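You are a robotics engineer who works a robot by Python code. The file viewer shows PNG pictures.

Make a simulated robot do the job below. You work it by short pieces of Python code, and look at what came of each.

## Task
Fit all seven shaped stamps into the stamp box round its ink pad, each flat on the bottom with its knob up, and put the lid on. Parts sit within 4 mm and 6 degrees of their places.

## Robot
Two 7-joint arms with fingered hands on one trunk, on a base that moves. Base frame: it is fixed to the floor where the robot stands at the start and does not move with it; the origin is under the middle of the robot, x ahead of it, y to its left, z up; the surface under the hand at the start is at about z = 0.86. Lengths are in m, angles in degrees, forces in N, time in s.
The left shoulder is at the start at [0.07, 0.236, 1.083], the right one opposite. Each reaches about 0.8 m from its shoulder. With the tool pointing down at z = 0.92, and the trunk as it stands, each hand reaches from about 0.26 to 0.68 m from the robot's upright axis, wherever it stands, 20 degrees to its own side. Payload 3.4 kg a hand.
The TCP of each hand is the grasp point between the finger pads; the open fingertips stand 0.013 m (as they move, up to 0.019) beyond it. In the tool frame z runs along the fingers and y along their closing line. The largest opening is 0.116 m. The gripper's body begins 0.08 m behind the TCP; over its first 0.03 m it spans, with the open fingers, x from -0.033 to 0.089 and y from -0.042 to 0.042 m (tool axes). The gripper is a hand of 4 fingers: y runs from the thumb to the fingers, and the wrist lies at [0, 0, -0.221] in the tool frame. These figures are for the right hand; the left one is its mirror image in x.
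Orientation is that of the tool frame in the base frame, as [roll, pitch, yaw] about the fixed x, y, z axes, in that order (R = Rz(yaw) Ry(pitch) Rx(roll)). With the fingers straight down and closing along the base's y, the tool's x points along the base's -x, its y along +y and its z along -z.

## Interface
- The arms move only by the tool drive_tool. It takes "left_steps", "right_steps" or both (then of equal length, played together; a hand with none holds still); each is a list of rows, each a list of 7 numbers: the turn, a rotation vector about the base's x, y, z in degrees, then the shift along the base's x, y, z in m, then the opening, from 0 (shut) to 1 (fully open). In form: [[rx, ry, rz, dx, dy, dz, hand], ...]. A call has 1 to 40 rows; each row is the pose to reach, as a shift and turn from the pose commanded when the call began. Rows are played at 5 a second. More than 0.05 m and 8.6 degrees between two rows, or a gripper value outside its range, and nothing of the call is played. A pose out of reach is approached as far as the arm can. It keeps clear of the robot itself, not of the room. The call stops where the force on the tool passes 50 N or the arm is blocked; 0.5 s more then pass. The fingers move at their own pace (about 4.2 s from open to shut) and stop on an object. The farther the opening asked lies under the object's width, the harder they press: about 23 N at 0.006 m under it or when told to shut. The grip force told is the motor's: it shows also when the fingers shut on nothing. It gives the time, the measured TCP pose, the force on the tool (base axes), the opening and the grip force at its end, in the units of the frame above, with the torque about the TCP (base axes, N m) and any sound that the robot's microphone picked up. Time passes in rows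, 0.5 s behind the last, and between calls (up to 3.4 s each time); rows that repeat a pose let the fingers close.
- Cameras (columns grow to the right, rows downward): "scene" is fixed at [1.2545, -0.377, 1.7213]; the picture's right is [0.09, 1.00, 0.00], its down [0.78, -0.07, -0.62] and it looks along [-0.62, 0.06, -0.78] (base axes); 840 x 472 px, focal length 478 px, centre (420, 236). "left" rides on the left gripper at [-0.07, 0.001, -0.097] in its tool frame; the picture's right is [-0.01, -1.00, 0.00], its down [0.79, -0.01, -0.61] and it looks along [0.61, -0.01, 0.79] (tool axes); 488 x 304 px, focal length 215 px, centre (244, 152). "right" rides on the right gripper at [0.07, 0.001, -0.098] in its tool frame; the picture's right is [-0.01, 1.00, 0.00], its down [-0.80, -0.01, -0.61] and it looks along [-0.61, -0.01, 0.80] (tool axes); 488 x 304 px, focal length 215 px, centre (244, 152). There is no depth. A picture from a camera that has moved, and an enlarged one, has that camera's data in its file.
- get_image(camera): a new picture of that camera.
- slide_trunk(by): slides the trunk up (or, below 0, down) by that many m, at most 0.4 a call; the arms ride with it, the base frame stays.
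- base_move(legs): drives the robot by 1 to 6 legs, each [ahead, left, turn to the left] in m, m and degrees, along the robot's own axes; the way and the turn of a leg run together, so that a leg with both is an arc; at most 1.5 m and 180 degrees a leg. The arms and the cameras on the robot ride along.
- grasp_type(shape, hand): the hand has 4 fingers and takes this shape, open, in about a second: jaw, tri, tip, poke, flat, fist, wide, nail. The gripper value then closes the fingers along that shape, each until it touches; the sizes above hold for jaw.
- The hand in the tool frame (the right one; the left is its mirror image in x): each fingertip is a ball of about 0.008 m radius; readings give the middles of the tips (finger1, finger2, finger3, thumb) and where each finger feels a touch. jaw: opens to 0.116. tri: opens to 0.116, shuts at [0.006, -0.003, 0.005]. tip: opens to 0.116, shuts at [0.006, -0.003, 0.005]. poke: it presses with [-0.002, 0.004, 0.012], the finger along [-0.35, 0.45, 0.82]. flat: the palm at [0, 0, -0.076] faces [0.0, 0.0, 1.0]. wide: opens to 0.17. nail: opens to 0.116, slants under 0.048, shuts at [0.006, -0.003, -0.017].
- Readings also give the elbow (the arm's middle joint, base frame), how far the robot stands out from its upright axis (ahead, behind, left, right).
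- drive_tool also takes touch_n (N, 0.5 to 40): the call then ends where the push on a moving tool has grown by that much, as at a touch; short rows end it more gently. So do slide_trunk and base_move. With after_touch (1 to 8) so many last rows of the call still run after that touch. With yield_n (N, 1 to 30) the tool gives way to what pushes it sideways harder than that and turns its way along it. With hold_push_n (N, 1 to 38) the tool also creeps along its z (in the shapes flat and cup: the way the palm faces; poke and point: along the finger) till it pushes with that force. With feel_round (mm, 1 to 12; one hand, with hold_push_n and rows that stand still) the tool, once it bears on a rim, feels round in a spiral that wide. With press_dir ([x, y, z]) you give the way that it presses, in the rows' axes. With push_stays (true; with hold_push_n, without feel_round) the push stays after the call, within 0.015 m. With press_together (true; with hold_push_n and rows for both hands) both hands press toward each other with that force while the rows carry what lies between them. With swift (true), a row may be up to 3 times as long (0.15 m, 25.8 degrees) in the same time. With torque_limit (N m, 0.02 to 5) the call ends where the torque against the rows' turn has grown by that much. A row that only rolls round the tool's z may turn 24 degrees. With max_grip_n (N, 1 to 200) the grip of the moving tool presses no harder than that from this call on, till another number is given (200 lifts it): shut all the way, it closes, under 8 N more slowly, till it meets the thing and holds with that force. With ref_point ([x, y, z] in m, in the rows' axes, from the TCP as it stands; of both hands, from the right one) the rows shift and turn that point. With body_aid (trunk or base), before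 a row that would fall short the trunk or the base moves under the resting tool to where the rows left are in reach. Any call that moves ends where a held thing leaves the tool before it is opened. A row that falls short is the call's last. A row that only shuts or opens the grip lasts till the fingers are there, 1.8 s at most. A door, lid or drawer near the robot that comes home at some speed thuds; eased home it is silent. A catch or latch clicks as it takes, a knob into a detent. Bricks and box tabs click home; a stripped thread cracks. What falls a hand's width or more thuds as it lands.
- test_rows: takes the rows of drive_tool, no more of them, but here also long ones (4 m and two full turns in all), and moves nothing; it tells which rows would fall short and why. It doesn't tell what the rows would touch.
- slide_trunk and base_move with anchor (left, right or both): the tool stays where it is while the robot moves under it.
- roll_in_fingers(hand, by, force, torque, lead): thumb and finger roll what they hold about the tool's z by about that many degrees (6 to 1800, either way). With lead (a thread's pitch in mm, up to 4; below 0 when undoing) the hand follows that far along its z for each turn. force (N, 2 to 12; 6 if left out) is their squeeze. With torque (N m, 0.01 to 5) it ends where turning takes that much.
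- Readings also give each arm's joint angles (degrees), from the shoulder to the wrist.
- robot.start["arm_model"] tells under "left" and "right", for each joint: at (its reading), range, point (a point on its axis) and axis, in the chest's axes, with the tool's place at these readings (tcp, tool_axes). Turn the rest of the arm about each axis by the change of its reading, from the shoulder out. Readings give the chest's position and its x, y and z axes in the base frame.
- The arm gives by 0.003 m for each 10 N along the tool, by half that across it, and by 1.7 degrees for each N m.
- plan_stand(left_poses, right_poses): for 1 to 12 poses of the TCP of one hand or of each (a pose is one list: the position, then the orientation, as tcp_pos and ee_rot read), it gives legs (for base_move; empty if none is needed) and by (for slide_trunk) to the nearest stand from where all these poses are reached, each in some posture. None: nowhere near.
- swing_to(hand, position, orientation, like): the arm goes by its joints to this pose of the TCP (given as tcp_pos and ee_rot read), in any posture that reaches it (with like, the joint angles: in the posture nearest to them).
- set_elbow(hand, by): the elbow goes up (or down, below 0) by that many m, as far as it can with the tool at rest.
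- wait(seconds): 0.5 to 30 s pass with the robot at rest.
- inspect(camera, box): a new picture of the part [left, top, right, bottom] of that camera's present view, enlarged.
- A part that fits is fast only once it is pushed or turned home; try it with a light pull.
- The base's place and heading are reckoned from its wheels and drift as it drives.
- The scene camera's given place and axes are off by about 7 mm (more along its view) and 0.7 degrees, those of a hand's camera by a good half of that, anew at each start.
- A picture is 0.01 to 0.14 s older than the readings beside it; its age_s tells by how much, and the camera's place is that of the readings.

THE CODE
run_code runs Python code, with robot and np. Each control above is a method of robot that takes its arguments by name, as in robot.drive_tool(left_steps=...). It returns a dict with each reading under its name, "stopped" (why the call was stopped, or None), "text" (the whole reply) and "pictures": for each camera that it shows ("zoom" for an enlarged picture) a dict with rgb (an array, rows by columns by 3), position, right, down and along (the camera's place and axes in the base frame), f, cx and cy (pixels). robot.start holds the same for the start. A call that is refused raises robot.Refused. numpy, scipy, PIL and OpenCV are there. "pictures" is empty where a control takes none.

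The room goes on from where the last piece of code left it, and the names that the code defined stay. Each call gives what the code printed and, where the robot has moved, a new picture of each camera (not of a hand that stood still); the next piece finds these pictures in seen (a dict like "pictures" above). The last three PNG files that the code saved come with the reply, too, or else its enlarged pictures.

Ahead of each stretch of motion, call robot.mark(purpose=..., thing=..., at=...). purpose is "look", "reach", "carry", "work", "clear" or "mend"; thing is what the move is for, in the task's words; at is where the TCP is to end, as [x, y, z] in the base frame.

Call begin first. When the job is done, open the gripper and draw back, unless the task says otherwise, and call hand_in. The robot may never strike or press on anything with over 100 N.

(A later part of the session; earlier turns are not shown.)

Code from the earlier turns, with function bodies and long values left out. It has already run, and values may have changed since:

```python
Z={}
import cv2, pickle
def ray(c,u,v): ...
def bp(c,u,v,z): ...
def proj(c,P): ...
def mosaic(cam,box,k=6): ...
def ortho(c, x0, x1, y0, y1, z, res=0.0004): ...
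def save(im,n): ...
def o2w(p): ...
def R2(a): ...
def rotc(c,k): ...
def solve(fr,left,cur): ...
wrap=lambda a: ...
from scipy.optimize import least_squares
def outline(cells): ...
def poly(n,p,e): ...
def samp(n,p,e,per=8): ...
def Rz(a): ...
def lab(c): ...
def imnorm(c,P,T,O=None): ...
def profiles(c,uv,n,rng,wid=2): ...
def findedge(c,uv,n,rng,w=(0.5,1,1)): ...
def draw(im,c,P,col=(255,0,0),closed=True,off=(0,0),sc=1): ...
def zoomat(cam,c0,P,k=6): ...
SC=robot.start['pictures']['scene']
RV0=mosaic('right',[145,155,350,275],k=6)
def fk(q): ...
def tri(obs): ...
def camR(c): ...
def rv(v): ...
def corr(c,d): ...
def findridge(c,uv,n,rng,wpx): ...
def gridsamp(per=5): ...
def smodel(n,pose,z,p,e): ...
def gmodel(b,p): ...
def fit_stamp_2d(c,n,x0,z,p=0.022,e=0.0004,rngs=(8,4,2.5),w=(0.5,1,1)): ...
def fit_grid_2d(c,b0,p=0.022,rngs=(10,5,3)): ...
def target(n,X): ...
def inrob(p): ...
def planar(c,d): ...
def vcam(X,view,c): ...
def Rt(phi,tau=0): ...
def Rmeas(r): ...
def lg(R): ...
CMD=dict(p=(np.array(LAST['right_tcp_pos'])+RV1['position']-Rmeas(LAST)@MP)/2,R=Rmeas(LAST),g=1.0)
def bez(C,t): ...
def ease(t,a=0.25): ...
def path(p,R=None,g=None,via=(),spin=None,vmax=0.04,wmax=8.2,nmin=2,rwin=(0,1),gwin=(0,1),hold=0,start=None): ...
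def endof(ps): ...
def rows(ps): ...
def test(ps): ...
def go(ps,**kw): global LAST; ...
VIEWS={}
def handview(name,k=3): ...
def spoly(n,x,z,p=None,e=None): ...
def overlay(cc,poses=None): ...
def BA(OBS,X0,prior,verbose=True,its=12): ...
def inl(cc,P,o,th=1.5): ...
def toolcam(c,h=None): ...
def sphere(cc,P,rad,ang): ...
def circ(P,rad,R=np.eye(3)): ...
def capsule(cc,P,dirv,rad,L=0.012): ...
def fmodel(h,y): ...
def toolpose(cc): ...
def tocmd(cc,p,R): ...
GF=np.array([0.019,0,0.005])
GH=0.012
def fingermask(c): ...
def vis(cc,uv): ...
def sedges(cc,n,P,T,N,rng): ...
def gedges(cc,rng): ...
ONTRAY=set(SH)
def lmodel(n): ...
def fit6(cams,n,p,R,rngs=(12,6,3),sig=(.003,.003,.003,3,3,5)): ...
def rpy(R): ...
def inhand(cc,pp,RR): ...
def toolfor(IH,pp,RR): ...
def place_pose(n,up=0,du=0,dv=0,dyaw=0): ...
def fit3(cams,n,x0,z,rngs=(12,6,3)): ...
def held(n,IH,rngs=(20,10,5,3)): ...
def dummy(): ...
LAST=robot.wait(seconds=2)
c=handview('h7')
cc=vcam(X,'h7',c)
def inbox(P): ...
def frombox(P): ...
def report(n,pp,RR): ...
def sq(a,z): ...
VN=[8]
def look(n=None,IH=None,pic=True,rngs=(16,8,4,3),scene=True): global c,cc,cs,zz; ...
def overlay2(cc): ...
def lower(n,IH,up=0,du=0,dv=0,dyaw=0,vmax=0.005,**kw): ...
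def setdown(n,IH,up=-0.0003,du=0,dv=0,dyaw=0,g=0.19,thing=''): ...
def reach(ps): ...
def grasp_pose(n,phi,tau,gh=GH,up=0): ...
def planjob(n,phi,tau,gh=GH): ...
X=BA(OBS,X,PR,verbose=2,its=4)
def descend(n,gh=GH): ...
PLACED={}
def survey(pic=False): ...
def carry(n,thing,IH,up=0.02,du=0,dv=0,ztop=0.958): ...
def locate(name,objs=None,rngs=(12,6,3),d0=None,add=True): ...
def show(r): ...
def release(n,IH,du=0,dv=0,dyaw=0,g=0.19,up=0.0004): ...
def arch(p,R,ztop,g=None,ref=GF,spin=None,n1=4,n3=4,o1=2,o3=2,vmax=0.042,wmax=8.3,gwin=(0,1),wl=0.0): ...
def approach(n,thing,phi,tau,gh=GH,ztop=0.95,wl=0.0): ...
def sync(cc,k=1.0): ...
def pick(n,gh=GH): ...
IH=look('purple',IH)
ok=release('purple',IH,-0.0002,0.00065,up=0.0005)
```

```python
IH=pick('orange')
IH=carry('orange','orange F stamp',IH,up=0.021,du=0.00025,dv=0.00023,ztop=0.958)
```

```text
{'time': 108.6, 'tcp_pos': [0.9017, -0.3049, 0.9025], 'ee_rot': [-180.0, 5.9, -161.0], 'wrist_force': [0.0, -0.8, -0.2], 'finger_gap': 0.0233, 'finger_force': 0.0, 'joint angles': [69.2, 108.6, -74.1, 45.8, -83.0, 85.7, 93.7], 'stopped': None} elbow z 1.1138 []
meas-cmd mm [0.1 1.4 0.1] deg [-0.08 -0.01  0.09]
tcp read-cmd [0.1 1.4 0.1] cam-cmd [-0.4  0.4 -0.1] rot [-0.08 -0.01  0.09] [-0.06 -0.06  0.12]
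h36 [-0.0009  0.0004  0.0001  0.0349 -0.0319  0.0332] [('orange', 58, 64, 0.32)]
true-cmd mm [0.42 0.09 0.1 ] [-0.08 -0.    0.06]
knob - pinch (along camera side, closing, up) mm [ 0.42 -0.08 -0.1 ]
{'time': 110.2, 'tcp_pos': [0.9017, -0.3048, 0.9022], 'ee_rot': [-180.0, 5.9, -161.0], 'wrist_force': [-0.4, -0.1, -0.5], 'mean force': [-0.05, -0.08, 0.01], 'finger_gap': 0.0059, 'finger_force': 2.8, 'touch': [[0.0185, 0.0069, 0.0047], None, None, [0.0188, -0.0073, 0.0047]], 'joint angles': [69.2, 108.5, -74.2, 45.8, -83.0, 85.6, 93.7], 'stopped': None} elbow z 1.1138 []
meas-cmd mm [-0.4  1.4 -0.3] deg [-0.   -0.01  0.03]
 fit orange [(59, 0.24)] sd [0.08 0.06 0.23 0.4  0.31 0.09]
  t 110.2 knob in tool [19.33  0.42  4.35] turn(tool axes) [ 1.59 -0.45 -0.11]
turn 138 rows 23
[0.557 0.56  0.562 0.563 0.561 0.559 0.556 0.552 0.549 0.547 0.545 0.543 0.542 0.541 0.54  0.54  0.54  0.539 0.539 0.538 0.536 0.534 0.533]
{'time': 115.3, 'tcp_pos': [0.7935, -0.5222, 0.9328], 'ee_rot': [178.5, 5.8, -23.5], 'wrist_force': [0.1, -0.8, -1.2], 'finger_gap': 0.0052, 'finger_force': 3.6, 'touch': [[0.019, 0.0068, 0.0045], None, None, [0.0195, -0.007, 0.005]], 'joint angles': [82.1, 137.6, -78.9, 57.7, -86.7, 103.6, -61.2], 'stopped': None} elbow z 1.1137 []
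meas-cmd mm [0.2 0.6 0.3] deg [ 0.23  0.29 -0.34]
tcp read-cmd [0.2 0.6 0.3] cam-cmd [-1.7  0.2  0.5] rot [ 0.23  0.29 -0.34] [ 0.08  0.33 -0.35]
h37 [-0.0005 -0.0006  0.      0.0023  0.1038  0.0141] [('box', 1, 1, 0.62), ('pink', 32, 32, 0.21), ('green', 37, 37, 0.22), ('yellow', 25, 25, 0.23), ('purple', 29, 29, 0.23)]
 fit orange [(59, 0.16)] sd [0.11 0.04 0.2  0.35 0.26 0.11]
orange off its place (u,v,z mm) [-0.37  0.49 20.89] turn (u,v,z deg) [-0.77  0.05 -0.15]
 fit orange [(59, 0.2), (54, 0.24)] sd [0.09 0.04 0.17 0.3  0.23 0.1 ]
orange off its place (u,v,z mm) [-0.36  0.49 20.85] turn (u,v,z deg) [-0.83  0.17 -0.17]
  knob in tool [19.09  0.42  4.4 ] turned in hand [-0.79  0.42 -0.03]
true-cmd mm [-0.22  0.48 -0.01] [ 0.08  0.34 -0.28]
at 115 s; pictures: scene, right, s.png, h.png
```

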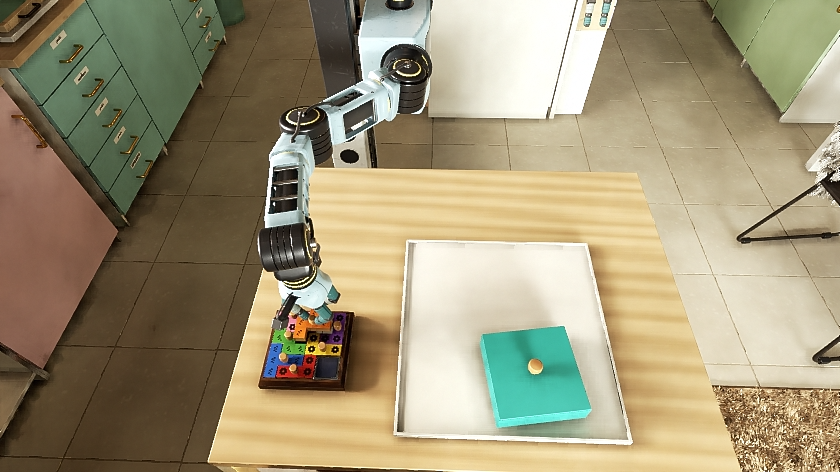

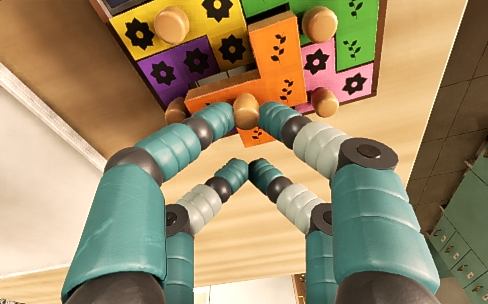

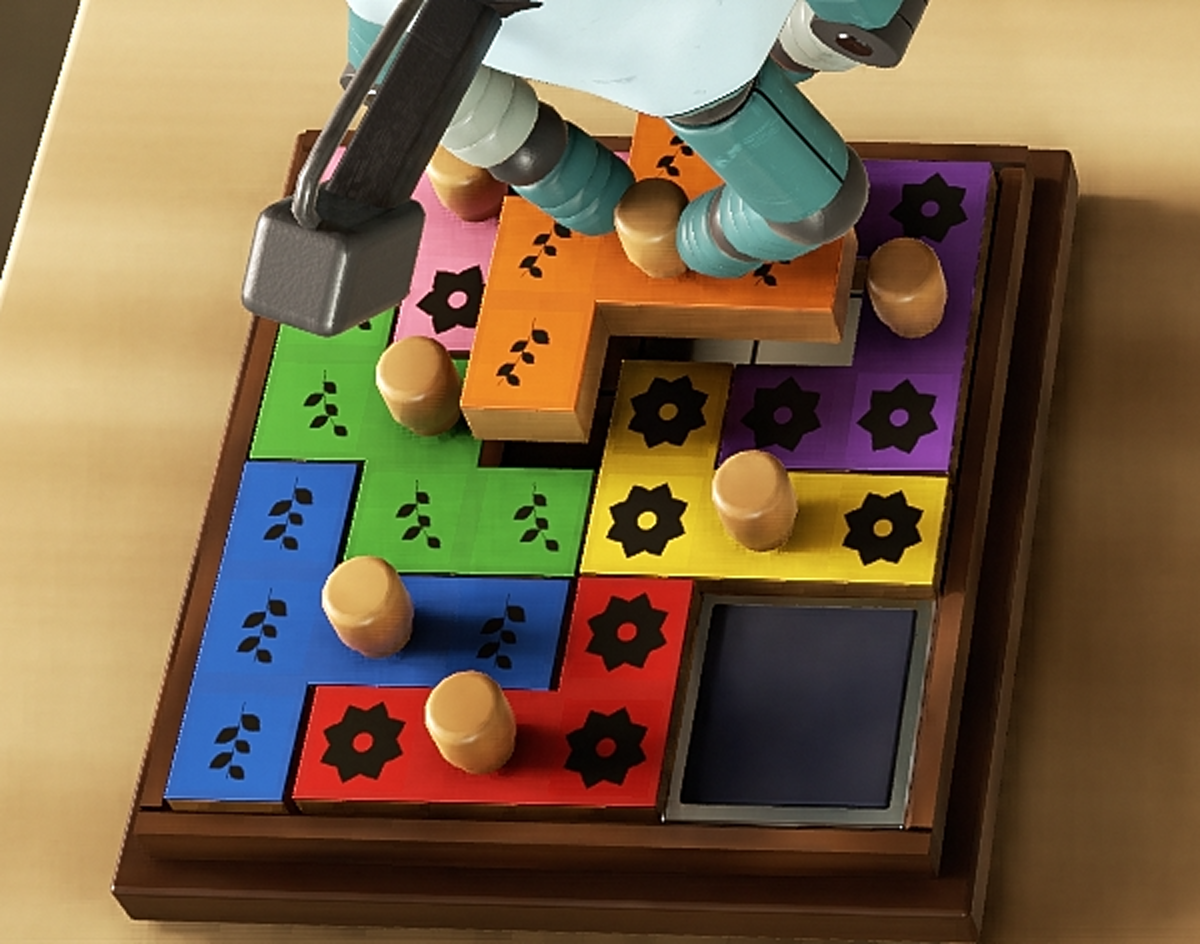

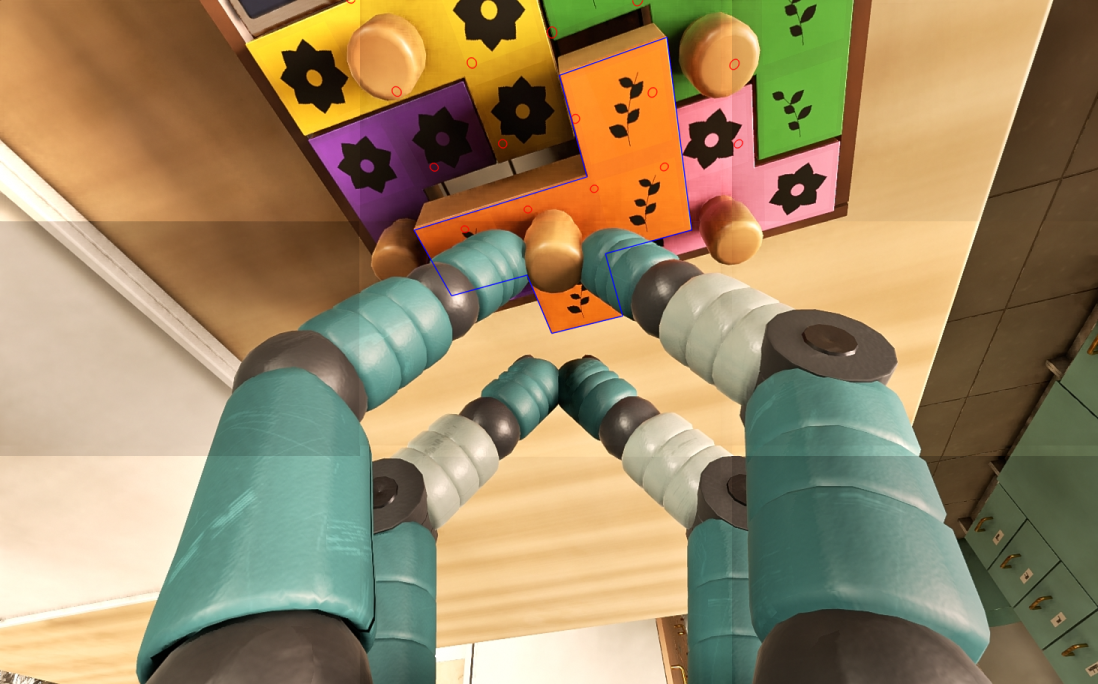

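```python
r=lower('orange',IH,up=0.017,du=0.0003,dv=0.0003); IH=look('orange',IH)
pp=CMD['p']+CMD['R']@IH[0]; d=inbox(pp)-inbox(place_pose('orange',0,0.00025,0.00023)[0]); print(d)
if np.abs(d[:2]).max()<0.0005:
    r=lower('orange',IH,up=0.001,du=0.0003+d[0]/2,dv=0.00023+d[1]/2,vmax=0.0035,touch_n=2.5); IH=look('orange',IH)
```

```text
{'time': 116.2, 'tcp_pos': [0.7943, -0.5229, 0.9288], 'ee_rot': [179.2, 5.8, -23.2], 'wrist_force': [-0.8, 0.8, 0.4], 'finger_gap': 0.0052, 'finger_force': 3.3, 'touch': [[0.0186, 0.0076, 0.0047], None, None, [0.0191, -0.0069, 0.0051]], 'joint angles': [83.0, 137.8, -79.4, 57.5, -86.6, 103.0, -61.9], 'stopped': None} elbow z 1.1105 []
meas-cmd mm [0.7 0.  0.1] deg [-0.02 -0.06  0.01]
tcp read-cmd [0.7 0.  0.1] cam-cmd [-1.6  0.5 -0.2] rot [-0.02 -0.06  0.01] [-0.   -0.03  0.12]
h38 [-0.0001 -0.0009  0.0002  0.0071  0.1331 -0.0564] [('pink', 32, 32, 0.19), ('green', 39, 39, 0.23), ('yellow', 28, 28, 0.24), ('purple', 34, 34, 0.26)]
 fit orange [(59, 0.1)] sd [0.1  0.04 0.2  0.36 0.26 0.11]
orange off its place (u,v,z mm) [ 0.7   0.21 16.4 ] turn (u,v,z deg) [-0.21  0.54  0.18]
 fit orange [(59, 0.06), (55, 0.02)] sd [0.08 0.04 0.16 0.29 0.22 0.1 ]
orange off its place (u,v,z mm) [ 0.7   0.21 16.4 ] turn (u,v,z deg) [-0.27  0.52  0.17]
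  knob in tool [19.57  0.21  4.23] turned in hand [-0.35 -0.48  0.06]
true-cmd mm [-0.06 -0.13 -0.74] [-0.07 -0.03  0.2 ]
[ 0.00045352 -0.00001518  0.01639803]
{'time': 118.1, 'tcp_pos': [0.7942, -0.5222, 0.914], 'ee_rot': [179.3, 5.4, -23.1], 'wrist_force': [0.7, 0.2, -0.2], 'finger_gap': 0.0052, 'finger_force': 3.2, 'touch': [[0.0188, 0.0069, 0.0056], None, None, [0.0183, -0.0079, 0.0058]], 'joint angles': [84.7, 138.6, -81.7, 59.3, -86.9, 101.0, -61.3], 'stopped': None} elbow z 1.1023 []
meas-cmd mm [0.9 0.8 1.6] deg [-0.22  0.11  0.07]
tcp read-cmd [0.9 0.8 1.6] cam-cmd [0.4 0.7 2.6] rot [-0.22  0.11  0.07] [-0.36  0.09  0.08]
h39 [ 0.0008 -0.0008  0.0012  0.0001  0.056  -0.0609] [('pink', 40, 40, 0.22), ('green', 44, 45, 0.22), ('yellow', 49, 49, 0.26), ('purple', 56, 56, 0.24)]
 fit orange [(52, 0.15)] sd [0.11 0.05 0.22 0.42 0.28 0.12]
orange off its place (u,v,z mm) [0.63 0.12 1.82] turn (u,v,z deg) [-0.5   0.12  0.12]
 fit orange [(52, 0.18), (50, 0.24)] sd [0.09 0.05 0.17 0.35 0.24 0.11]
orange off its place (u,v,z mm) [0.64 0.12 1.87] turn (u,v,z deg) [-0.48  0.07  0.13]
  knob in tool [19.58  0.18  4.  ] turned in hand [-0.17  0.05  0.04]
true-cmd mm [ 0.08 -0.06  0.63] [-0.29  0.1   0.15]
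at 118 s; pictures: scene, right, s.png, h.png
```

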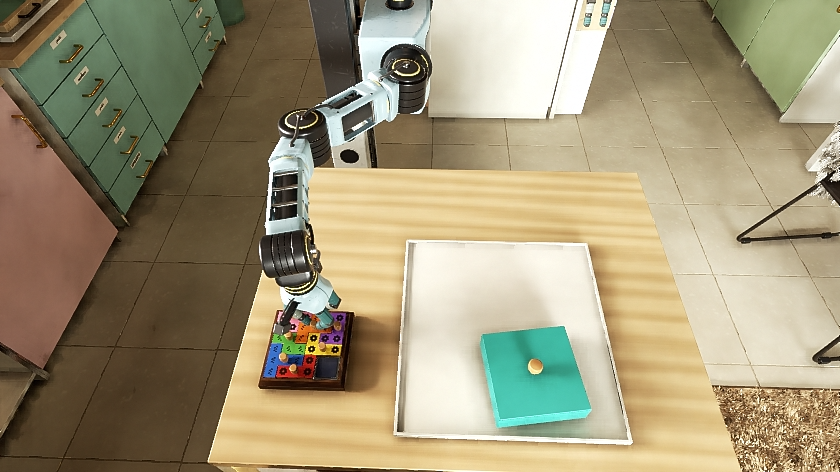

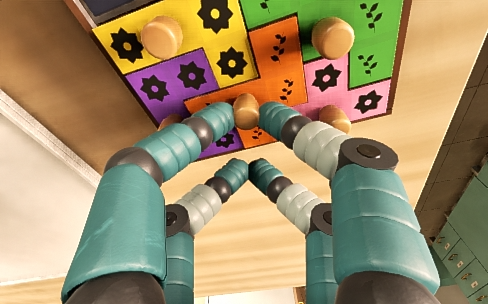

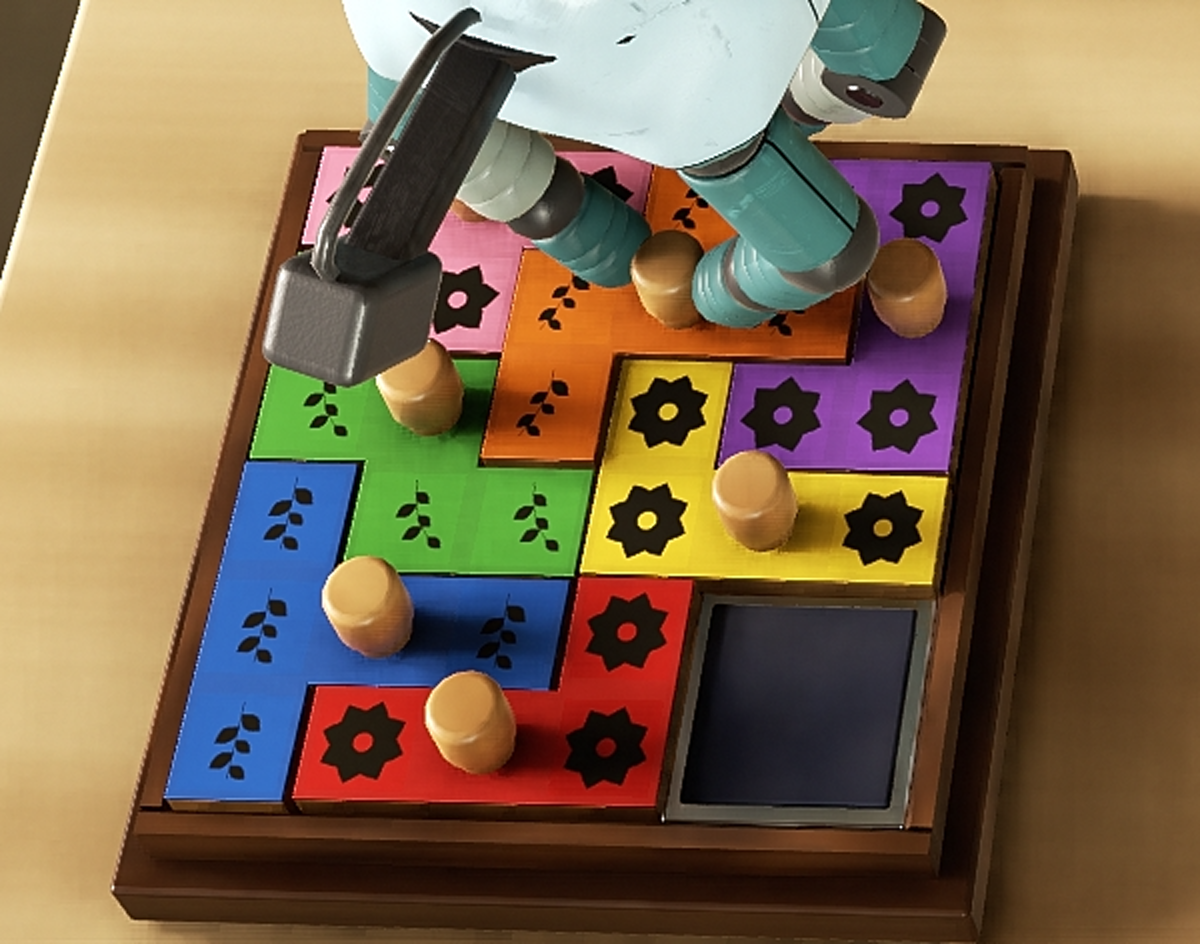

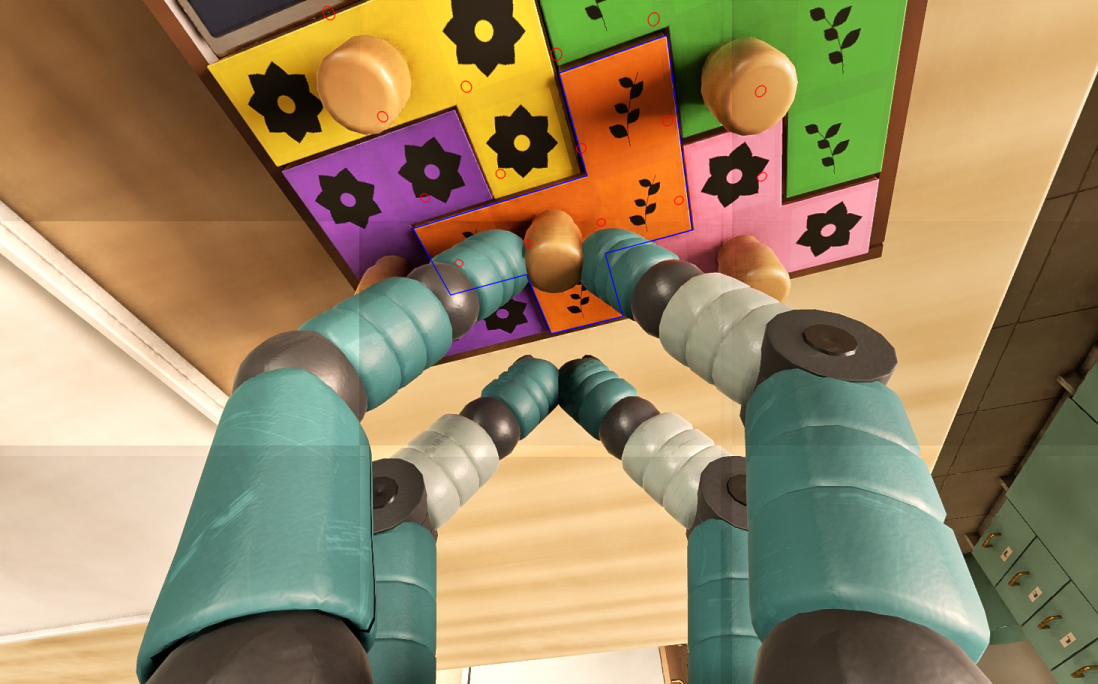

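```python
ok=release('orange',IH,0.0004,0.0002,up=0.0005,g=0.175); print(ok)
CV={k:locate(k,objs=o) for k,o in []}
def relocate(name,objs):
    global PLACED
    keep=PLACED; PLACED={}; v=locate(name,objs=objs); PLACED=keep; return v
CV={'h30':relocate('h30',['orange','purple']),'h20':relocate('h20',['green','purple']),'h5':vcam(X,'h5',VIEWS['h5']),'h2':vcam(X,'h2',VIEWS['h2']),'h0':vcam(X,'h0',RV0)}
zl=zoomat('scene',corr(SC,X['scene']),[0.935,-0.142,0.9],k=4); CV['s']=corr(zl,X['scene'])
for v in CV.values(): lab(v)
def lidsamp(a,h,m=16):
    P=[];T=[];N=[];K=[]
    for k in range(4):
        R=Rz(90*k)
        for t in (np.arange(m)+.5)/m*2-1:
            P+=[R@[a,a*t,0],R@[a,a*t,-h]]; T+=[R@[0,1,0]]*2; N+=[R@[1,0,0]]*2; K+=[0,1]
        for t in (np.arange(6)+.5)/6: P.append(R@[a,a,-h*t]); T.append([0,0,1]); N.append(R@[1,0,0]); K.append(2)
    return map(np.array,(P,T,N,K))
def lidedges(cc,p,R,a,h,rng):
    P,T,N,K=lidsamp(a,h); N2=np.cross([0,0,1],N)@R.T; P=P@R.T+p; T=T@R.T; N=N@R.T
    f1=((cc['position']-P)*N).sum(1)>0; f2=((cc['position']-P)*N2).sum(1)>0
    use=((K==0)&~f1)|((K==1)&f1)|((K==2)&(f1!=f2))
    uv,nn=imnorm(cc,P,T); uv=np.nan_to_num(np.clip(uv,-1e4,1e4)); cen=proj(cc,p-R[:,2]*h/2); nn*=np.sign(((uv-cen)*nn).sum(1))[:,None]
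    q,g,ins=findedge(cc,uv,nn,rng,(0.4,1,1))
    return q,nn,use&(g>2)&(ins[:,1]<-6)&vis(cc,uv)&(((P-cc['position'])@cc['along'])>0.02)&(np.abs(((q-uv)*nn).sum(1))<rng-0.2)
Q=np.array([bp(corr(Z['lid'],X['scene']),*p,0.91) for p in [(202,76),(526,42),(633,371),(270,414)]]); x=np.array([*Q.mean(0),1.2,0.078,0.041])
for rng in (10,5,3):
    ob={k:lidedges(v,x[:3],Rz(x[3]),x[4],x[5],rng) for k,v in CV.items()}
    def raw(x): P=list(lidsamp(x[4],x[5]))[0]@Rz(x[3]).T+x[:3]; return [((proj(CV[k],P)-q)*nn).sum(1)[ok] for k,(q,nn,ok) in ob.items()]
    x=least_squares(lambda x:np.concatenate(raw(x)),x,loss='cauchy',f_scale=rng/4,x_scale=[1e-3]*3+[1,1e-3,1e-3]).x
print(x.round(5),[(len(r),np.median(np.abs(r)).round(2)) for r in raw(x)]); LID=x
ims=[]
for k in ('h30','h20','h5','s'):
    v=CV[k]; u,w=proj(v,LID[:3]+[0,0,0.014]).astype(int); im=cv2.resize(v['rgb'][w-60:w+60,u-55:u+55],None,fx=4,fy=4,interpolation=cv2.INTER_CUBIC)
    for hh,rad in ((0,0.008),(0.012,0.012),(0.026,0.012),(0.028,0.009)): draw(im,v,circ(LID[:3]+[0,0,hh],rad),(0,0,255),off=(u-55,w-60),sc=4)
    ims.append(im)
save(np.hstack(ims),'k.png')
```

```text
{'time': 119.6, 'tcp_pos': [0.7933, -0.5221, 0.9123], 'ee_rot': [180.0, 5.5, -23.0], 'wrist_force': [0.6, 0.2, 0.1], 'finger_gap': 0.0199, 'finger_force': 0.0, 'joint angles': [85.2, 139.0, -81.8, 59.5, -86.7, 100.7, -61.4], 'stopped': None} elbow z 1.1014 []
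meas-cmd mm [0.2 1.  0.6] deg [ 0.27 -0.06  0.08]
tcp read-cmd [0.2 1.  0.6] cam-cmd [-1.2  0.3 -0.4] rot [ 0.27 -0.06  0.08] [ 0.26 -0.11  0.07]
h40 [ 0.     -0.0006  0.      0.0324  0.052  -0.0261] [('pink', 39, 40, 0.25), ('green', 46, 46, 0.37), ('yellow', 54, 54, 0.41), ('purple', 61, 63, 0.23)]
 fit orange [(53, 0.24)] sd [0.12 0.06 0.29 0.62 0.34 0.16]
orange off its place (u,v,z mm) [ 0.47  0.61 -0.02] turn (u,v,z deg) [-0.05  0.13  0.28]
 fit orange [(53, 0.42), (54, 0.47)] sd [0.11 0.05 0.22 0.4  0.3  0.12]
orange off its place (u,v,z mm) [ 0.39  0.55 -0.36] turn (u,v,z deg) [0.13 0.6  0.24]
  knob in tool [19.89  0.18  4.49] turned in hand [-0.31 -0.61 -0.08]
true-cmd mm [-0.12  0.35 -0.34] [ 0.23 -0.1   0.13]
True
h30 [-0.0008  0.0004 -0.0001  0.0317  0.0135  0.104 ] [('orange', 43, 43, 0.16), ('purple', 71, 71, 0.32)]
h20 [-0.0013  0.0006 -0.0004 -0.0057  0.0215 -0.083 ] [('green', 63, 63, 0.05), ('purple', 68, 68, 0.22)]
[ 0.93442 -0.14006  0.90933  1.57849  0.07785  0.04153] [(25, np.float64(0.52)), (34, np.float64(0.21)), (44, np.float64(0.26)), (33, np.float64(0.5)), (61, np.float64(0.24)), (76, np.float64(0.23))]
Traceback (most recent call last):
  File "code59", line 36, in <module>
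    save(np.hstack(ims),'k.png')
         ~~~~~~~~~^^^^^
ValueError: all the input array dimensions except for the concatenation axis must match exactly, but along dimension 0, the array at index 0 has size 480 and the array at index 1 has size 460
at 120 s; pictures: scene, right, s.png, h.png
```

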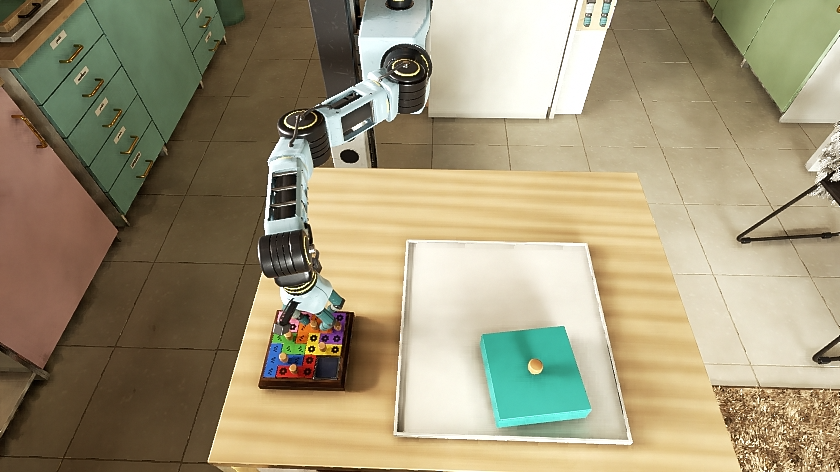

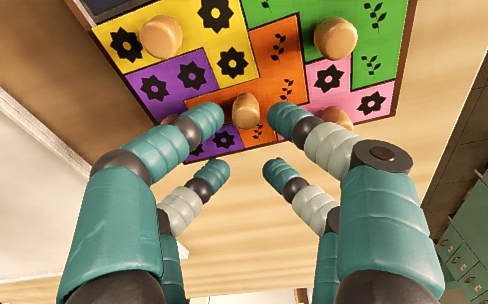

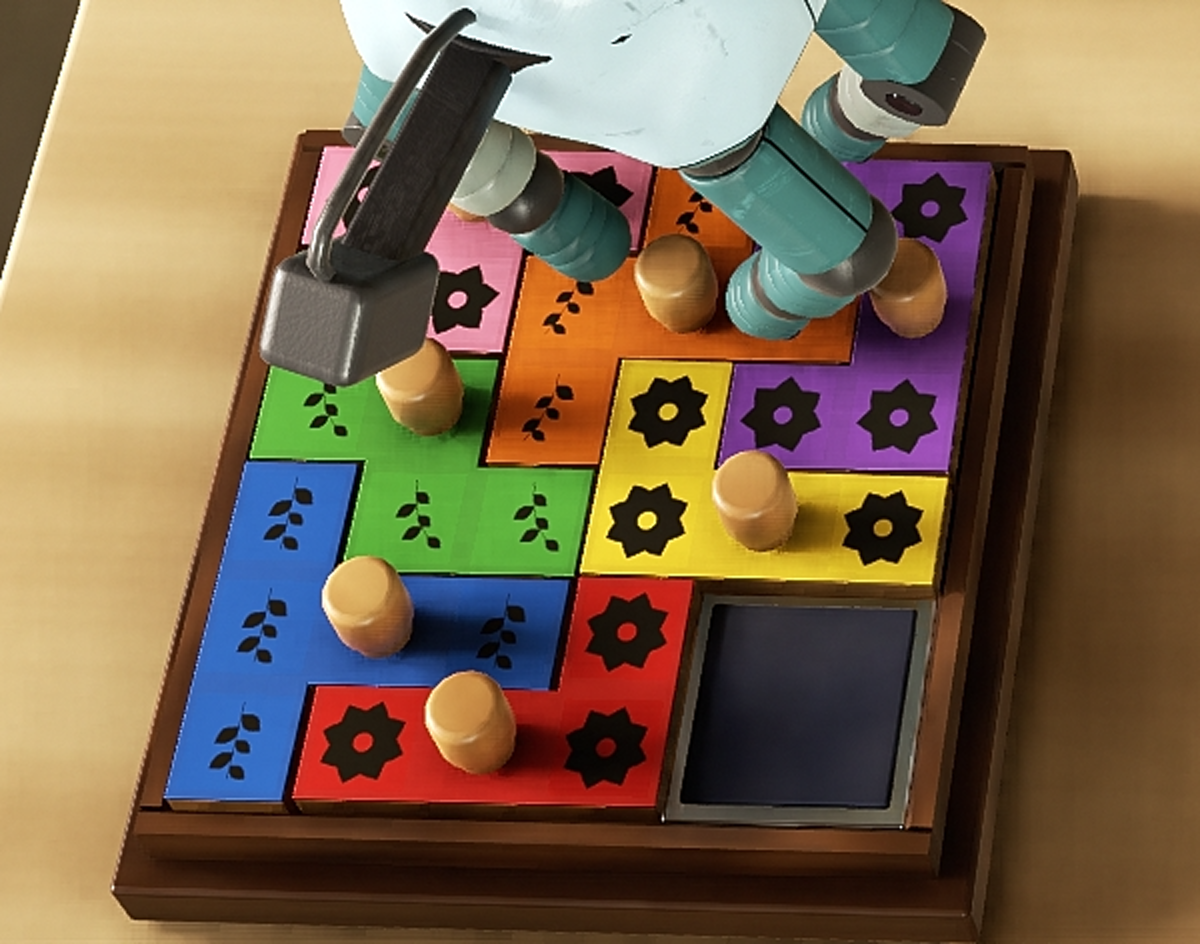

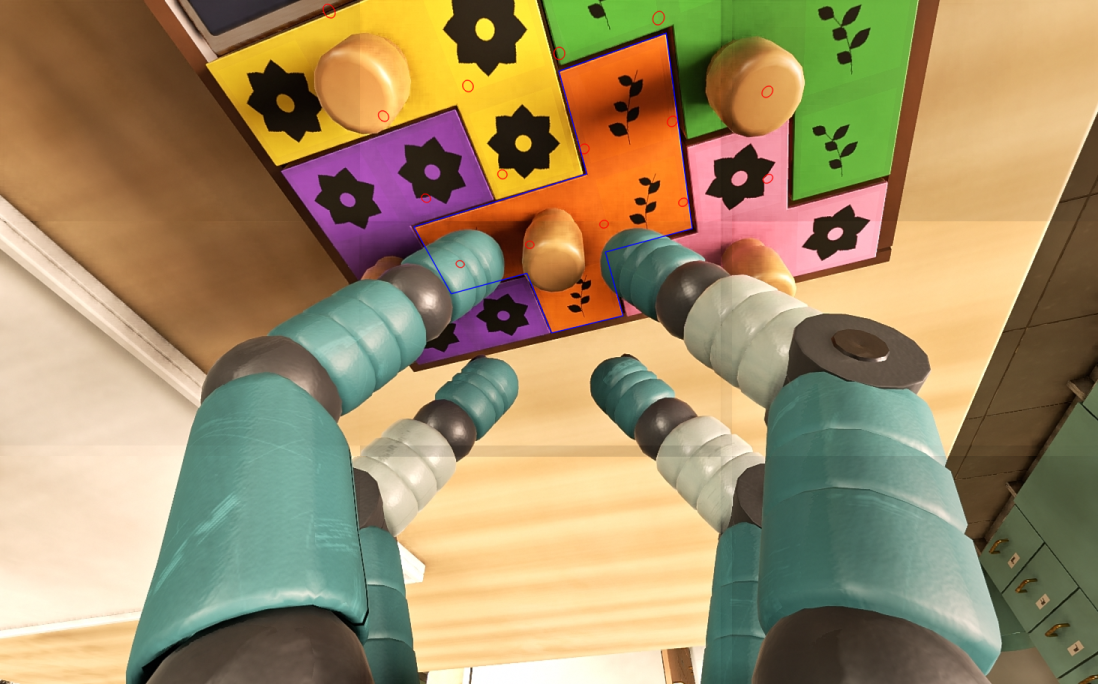

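```python
ims=[]
for k in ('h30','h20','h5','s'):
    v=CV[k]; u,w=proj(v,LID[:3]+[0,0,0.014]).astype(int); im=cv2.resize(v['rgb'][w-50:w+50,u-55:u+55],None,fx=4,fy=4,interpolation=cv2.INTER_CUBIC)
    for hh,rad in ((0,0.008),(0.012,0.012),(0.026,0.012),(0.028,0.009)): draw(im,v,circ(LID[:3]+[0,0,hh],rad),(0,0,255),off=(u-55,w-50),sc=4)
    ims.append(im)
save(np.hstack(ims),'k.png')
for ref in (GF,np.array([0,0,0.005])):
  for phi,tau in [(-164,22),(-164,25),(-164,28),(-170,28)]:
    R=Rt(phi,tau); p=LID[:3]+[0,0,0.018]-R@ref; Rb=Rt(phi-8,tau); pb=frombox([0,0,0.0415+0.018])-Rb@ref
    print(ref,phi,tau,reach([(p,R,0),(p+[0,0,.06],R,0),(pb,Rb,0),(pb+[0,0,.05],Rb,0)]))
```

```text
[0.019 0.    0.005] -164 22 [0.572 0.582 0.51  0.519]
[0.019 0.    0.005] -164 25 [0.561 0.57  0.5   0.509]
[0.019 0.    0.005] -164 28 [0.549 0.558 0.491 0.5  ]
[0.019 0.    0.005] -170 28 [0.55  0.559 0.486 0.495]
[0.    0.    0.005] -164 22 [0.554 0.563 0.495 0.504]
[0.    0.    0.005] -164 25 [0.543 0.552 0.485 0.494]
[0.    0.    0.005] -164 28 [0.532 0.54  0.476 0.485]
[0.    0.    0.005] -170 28 [0.533 0.541 0.47  0.478]
at 120 s; pictures: k.png
```

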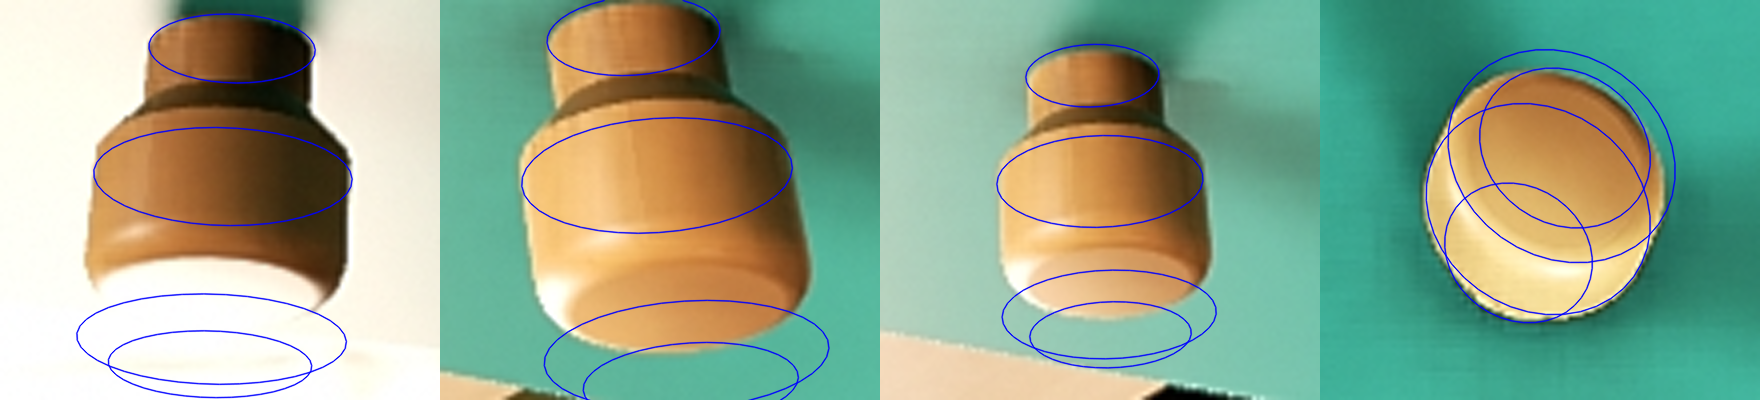

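```python
LH=0.0145
R=Rt(-164,27); pg=LID[:3]+[0,0,LH]-R@GF
ps=arch(pg+[0,0,0.026],R,0.968,g=0.31,n1=3,n3=3,o1=1,o3=3,vmax=0.046,gwin=(0.2,0.5),wl=1.0); print(reach(ps))
t=robot.test_rows(right_steps=rows(ps))['text']; assert t.startswith('every row') and reach(ps).max()<0.573,t
robot.mark(purpose='reach',thing='lid',at=pg.round(3).tolist())
go(ps)
def fitlid(cams,p,R,rngs=(14,7,3),sig=(.003,.003,.003,3,3,5)):
    P=list(lidsamp(LID[4],LID[5]))[0]; d=np.zeros(6); sig=np.array(sig)
    for rng in rngs:
        ob=[lidedges(v,p+d[:3],rv(d[3:])@R,LID[4],LID[5],rng) for v in cams]
        def knob(v,d):
            Rr=rv(d[3:])@R; A=p+d[:3]; ax=Rr[:,2]; w=A-v['position']; w-=ax*(w@ax); D=np.linalg.norm(w); w/=D; s=np.cross(ax,w); Q=[];T=[];N=[]
            for a in np.radians(np.linspace(-75,75,15)):
                nn=-w*np.cos(a)+s*np.sin(a); Q.append(A+nn*0.008); T.append(np.cross(ax,nn)); N.append(nn)
            return map(np.array,(Q,T,N))
        kb=[]
        for v in cams:
            if 'mask' in v:
                Q,T,N=knob(v,d); uv,nn=imnorm(v,Q,T,N); q,g,ins=findedge(v,uv,nn,rng,(0.2,1,1)); kb.append((v,q,nn,(g>2)&(ins[:,1]>0)&vis(v,uv)))
        def raw(d):
            Q=P@(rv(d[3:])@R).T+p+d[:3]
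            return [((proj(v,Q)-q)*nn).sum(1)[ok] for v,(q,nn,ok) in zip(cams,ob)]+[((proj(v,list(knob(v,d))[0])-q)*nn).sum(1)[ok] for v,q,nn,ok in kb]
        def f(d): r=np.concatenate(raw(d)); sc=rng/4; return np.r_[np.sign(r)*np.sqrt(np.log1p((r/sc)**2))*0.7,d/sig]
        s=least_squares(f,d,x_scale=[1e-3]*3+[1]*3); d=s.x
    print(' fit lid',[(len(r),round(float(np.median(np.abs(r))),2)) for r in raw(d) if len(r)],'sd',(np.sqrt(np.diag(np.linalg.inv(s.jac.T@s.jac)))*[1e3,1e3,1e3,1,1,1]).round(2),'d',(d*[1e3,1e3,1e3,1,1,1]).round(2))
    return p+d[:3],rv(d[3:])@R
def drawlid(im,v,p,R,sc=1):
    a=LID[4]; t=np.linspace(-1,1,30)
    for z in (0,-LID[5]):
        for k in range(4):
            Q=np.c_[t*0+a,t*a,t*0+z]@Rz(90*k).T@R.T+p; Q=Q[(Q-v['position'])@v['along']>0.02]
            if len(Q)>1: draw(im,v,Q,(255,0,0),closed=False,sc=sc)
    draw(im,v,circ(p,0.008,R),(255,0,0),sc=sc); draw(im,v,circ(p+R[:,2]*0.023,0.0095,R),(255,0,0),sc=sc)
def lidlook():
    global c,cc
    c=handview('h%d'%VN[0]); VN[0]+=1; c['mask']=fingermask(c); cc=corr(c,X['hand'])
    pp,RR=fitlid([cc],LID[:3],Rz(LID[3]),sig=(.0015,.0015,.0015,.1,.1,.2)); im=c['rgb'].copy(); drawlid(im,cc,pp,RR); save(im,'h.png')
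    sync(cc); CMD['p']=CMD['p']-(pp-LID[:3]); e=LID[:3]+[0,0,LH]-CMD['p']-CMD['R']@GF; print('knob - pinch',(Rz(rpy(CMD['R'])[2]).T@e*1e3).round(2)); return inhand(cc,pp,RR),e
IL,e=lidlook(); survey(True)
```

```text
turn -141 rows 22
[0.532 0.537 0.539 0.535 0.531 0.526 0.522 0.518 0.516 0.515 0.516 0.518 0.522 0.526 0.532 0.54  0.547 0.553 0.557 0.557 0.556 0.556]
{'time': 125.3, 'tcp_pos': [0.9491, -0.1364, 0.9643], 'ee_rot': [-180.0, 26.8, -164.2], 'wrist_force': [0.0, -0.5, 0.7], 'finger_gap': 0.035, 'finger_force': 0.2, 'joint angles': [65.0, 89.7, -43.6, 45.2, -115.5, 79.8, 111.5], 'stopped': None} elbow z 1.0921 []
meas-cmd mm [ 0.6 -0.4  1.4] deg [-0.05  0.19 -0.2 ]
tcp read-cmd [ 0.6 -0.4  1.4] cam-cmd [0.7 0.6 0.6] rot [-0.05  0.19 -0.2 ] [-0.04  0.18 -0.18]
 fit lid [(24, 0.14), (13, 0.1)] sd [0.12 0.07 0.11 0.07 0.07 0.12] d [-0.81  0.33  0.84 -0.02  0.03 -0.1 ]
true-cmd mm [0.65 0.13 1.  ] [-0.05  0.19 -0.19]
knob - pinch [  1.31  -0.54 -26.21]
box shift [0. 0.] 0.0 0
 fit red [(69, 0.05)] sd [0.04 0.05 0.   0.   0.   0.12]
red off its place (u,v,z mm) [0.1  0.64 0.  ] turn (u,v,z deg) [0.   0.   0.37]
 fit pink [(43, 0.04)] sd [0.05 0.1  0.   0.   0.   0.15]
pink off its place (u,v,z mm) [-0.09  0.17  0.  ] turn (u,v,z deg) [0.   0.   0.25]
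 fit blue [(80, 0.23)] sd [0.06 0.04 0.   0.   0.   0.1 ]
blue off its place (u,v,z mm) [ 0.77 -0.35  0.  ] turn (u,v,z deg) [0.   0.   0.06]
 fit green [(79, 0.24)] sd [0.05 0.04 0.   0.   0.   0.1 ]
green off its place (u,v,z mm) [0.99 0.11 0.  ] turn (u,v,z deg) [0.   0.   0.19]
 fit yellow [(70, 0.05)] sd [0.04 0.05 0.   0.   0.   0.12]
yellow off its place (u,v,z mm) [0.26 0.52 0.  ] turn (u,v,z deg) [ 0.   0.  -0.3]
 fit purple [(82, 0.24)] sd [0.06 0.05 0.   0.   0.   0.12]
purple off its place (u,v,z mm) [0.2  0.14 0.  ] turn (u,v,z deg) [0.   0.   0.25]
 fit orange [(84, 0.24)] sd [0.06 0.05 0.   0.   0.   0.12]
orange off its place (u,v,z mm) [0.51 0.67 0.  ] turn (u,v,z deg) [0.   0.   0.39]
at 125 s; pictures: scene, right, h.png, v.png
```

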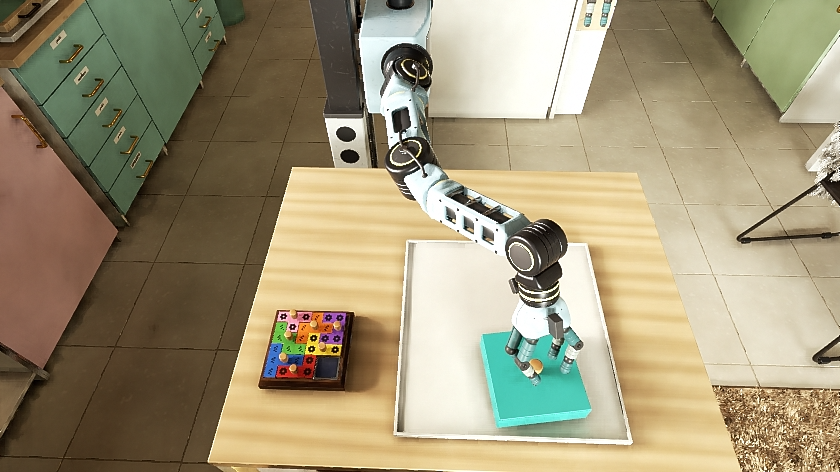

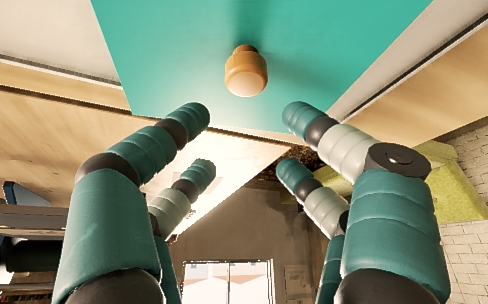

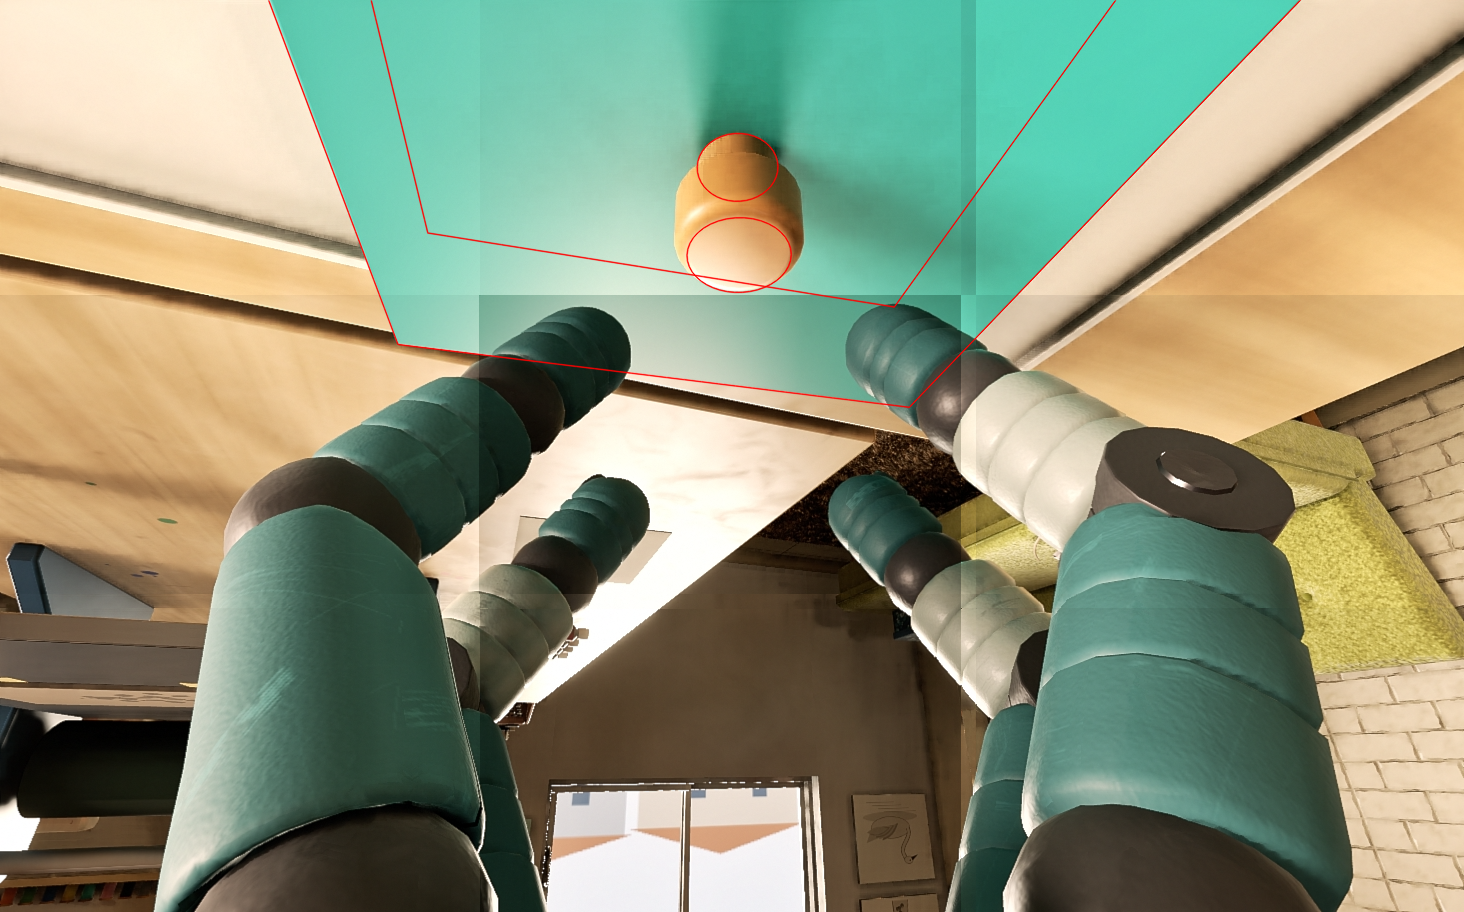

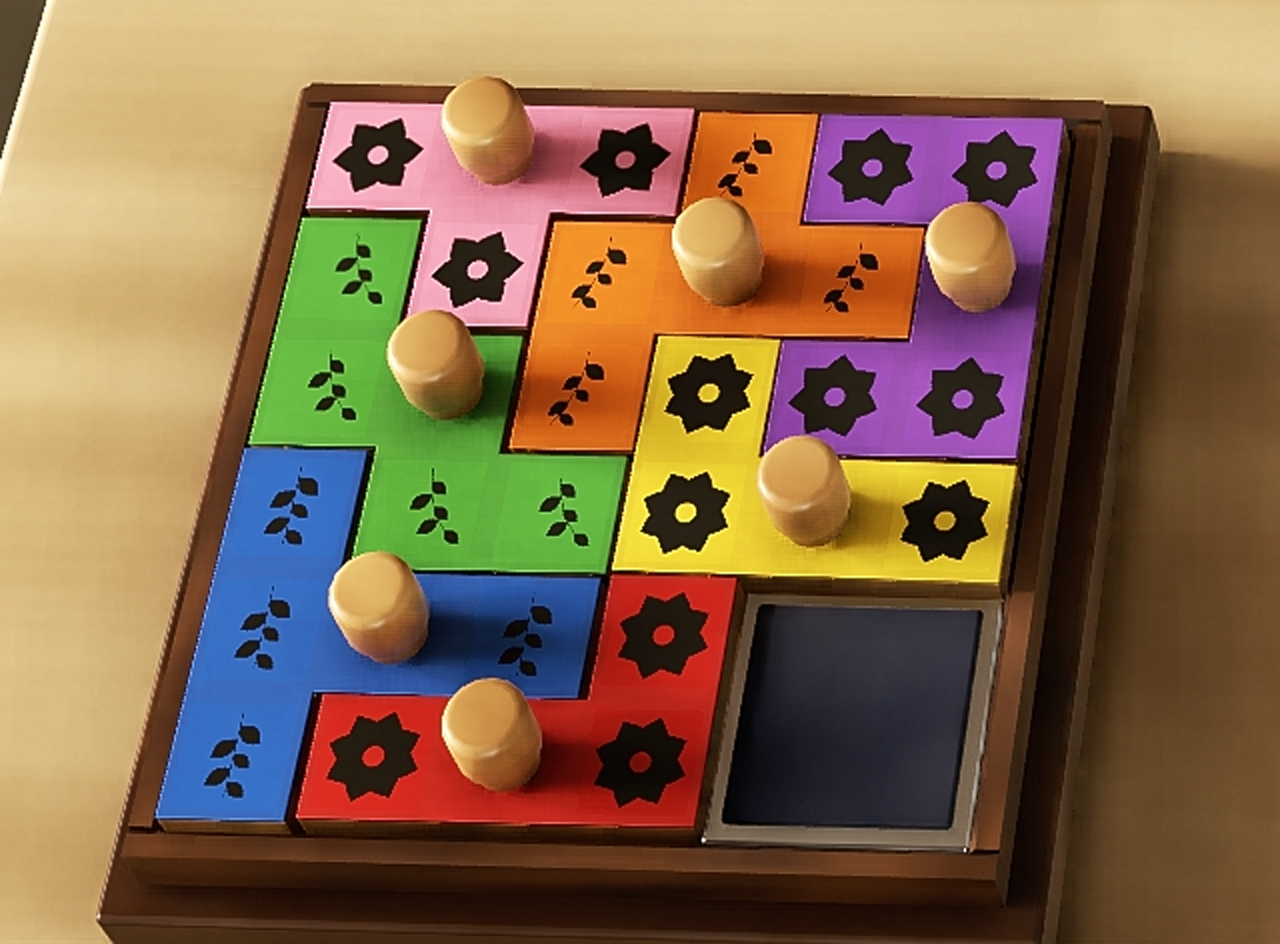

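```python
R=CMD['R']; p=LID[:3]+[0,0,LH]-R@GF+CMD['res']*0.5
go(path(p,R,via=[[*p[:2],(p[2]+CMD['p'][2])/2]],vmax=0.012)); IL,e=lidlook(); assert np.abs(e).max()<0.0018
def heldlid(IL):
    c=mosaic('right',[0,0,488,200],k=3); c['tips']=np.array(LAST['right_fingertips']); t=toolcam(c); t['mask']=fingermask(c); lab(t)
    p,R=fitlid([t],*IL,rngs=(24,12,6,3)); print('  t',LAST['time'],'knob in tool',((p+R@[0,0,LH])*1e3).round(2),'turn',lg(R@IL[1].T).round(2)); im=c['rgb'].copy(); drawlid(im,t,p,R); save(im,'h.png'); return p,R
go([(CMD['p'],CMD['R'],0.0)],max_grip_n=4.5); I1=heldlid(IL)
```

```text
{'time': 126.3, 'tcp_pos': [0.948, -0.1359, 0.9387], 'ee_rot': [-180.0, 26.8, -164.1], 'wrist_force': [-0.4, 0.1, 1.1], 'finger_gap': 0.035, 'finger_force': 0.0, 'joint angles': [59.5, 93.0, -49.3, 48.4, -106.8, 74.0, 114.8], 'stopped': None} elbow z 1.0972 []
meas-cmd mm [-0.9  0.1  1.3] deg [-0.01  0.01  0.09]
tcp read-cmd [-0.9  0.1  1.3] cam-cmd [-1.3  0.6  0.4] rot [-0.01  0.01  0.09] [0.01 0.03 0.09]
 fit lid [(21, 0.09), (11, 0.19)] sd [0.14 0.08 0.07 0.07 0.07 0.1 ] d [-0.38  1.14  0.13  0.    0.02 -0.07]
true-cmd mm [-1.07  0.33  0.87] [0.   0.02 0.09]
knob - pinch [-0.56 -0.64 -1.24]
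{'time': 128.4, 'tcp_pos': [0.948, -0.1359, 0.9382], 'ee_rot': [-180.0, 26.8, -164.1], 'wrist_force': [-1.0, -0.4, 0.0], 'mean force': [0.35, -0.4, 0.03], 'finger_gap': 0.0112, 'finger_force': 4.2, 'touch': [[0.0189, 0.0128, 0.0051], None, None, [0.0184, -0.0106, 0.0049]], 'joint angles': [59.4, 93.0, -49.3, 48.4, -106.7, 74.0, 114.8], 'stopped': None} elbow z 1.0972 []
meas-cmd mm [-0.2  0.9  0.1] deg [-0.01 -0.01  0.  ]
 fit lid [(20, 0.07), (12, 0.08)] sd [0.09 0.1  0.12 0.11 0.11 0.13] d [-0.41  0.81 -0.61  0.02 -0.04  0.01]
  t 128.4 knob in tool [18.66  1.45  5.75] turn [ 0.02 -0.04  0.01]
at 128 s; pictures: scene, right, h.png
```

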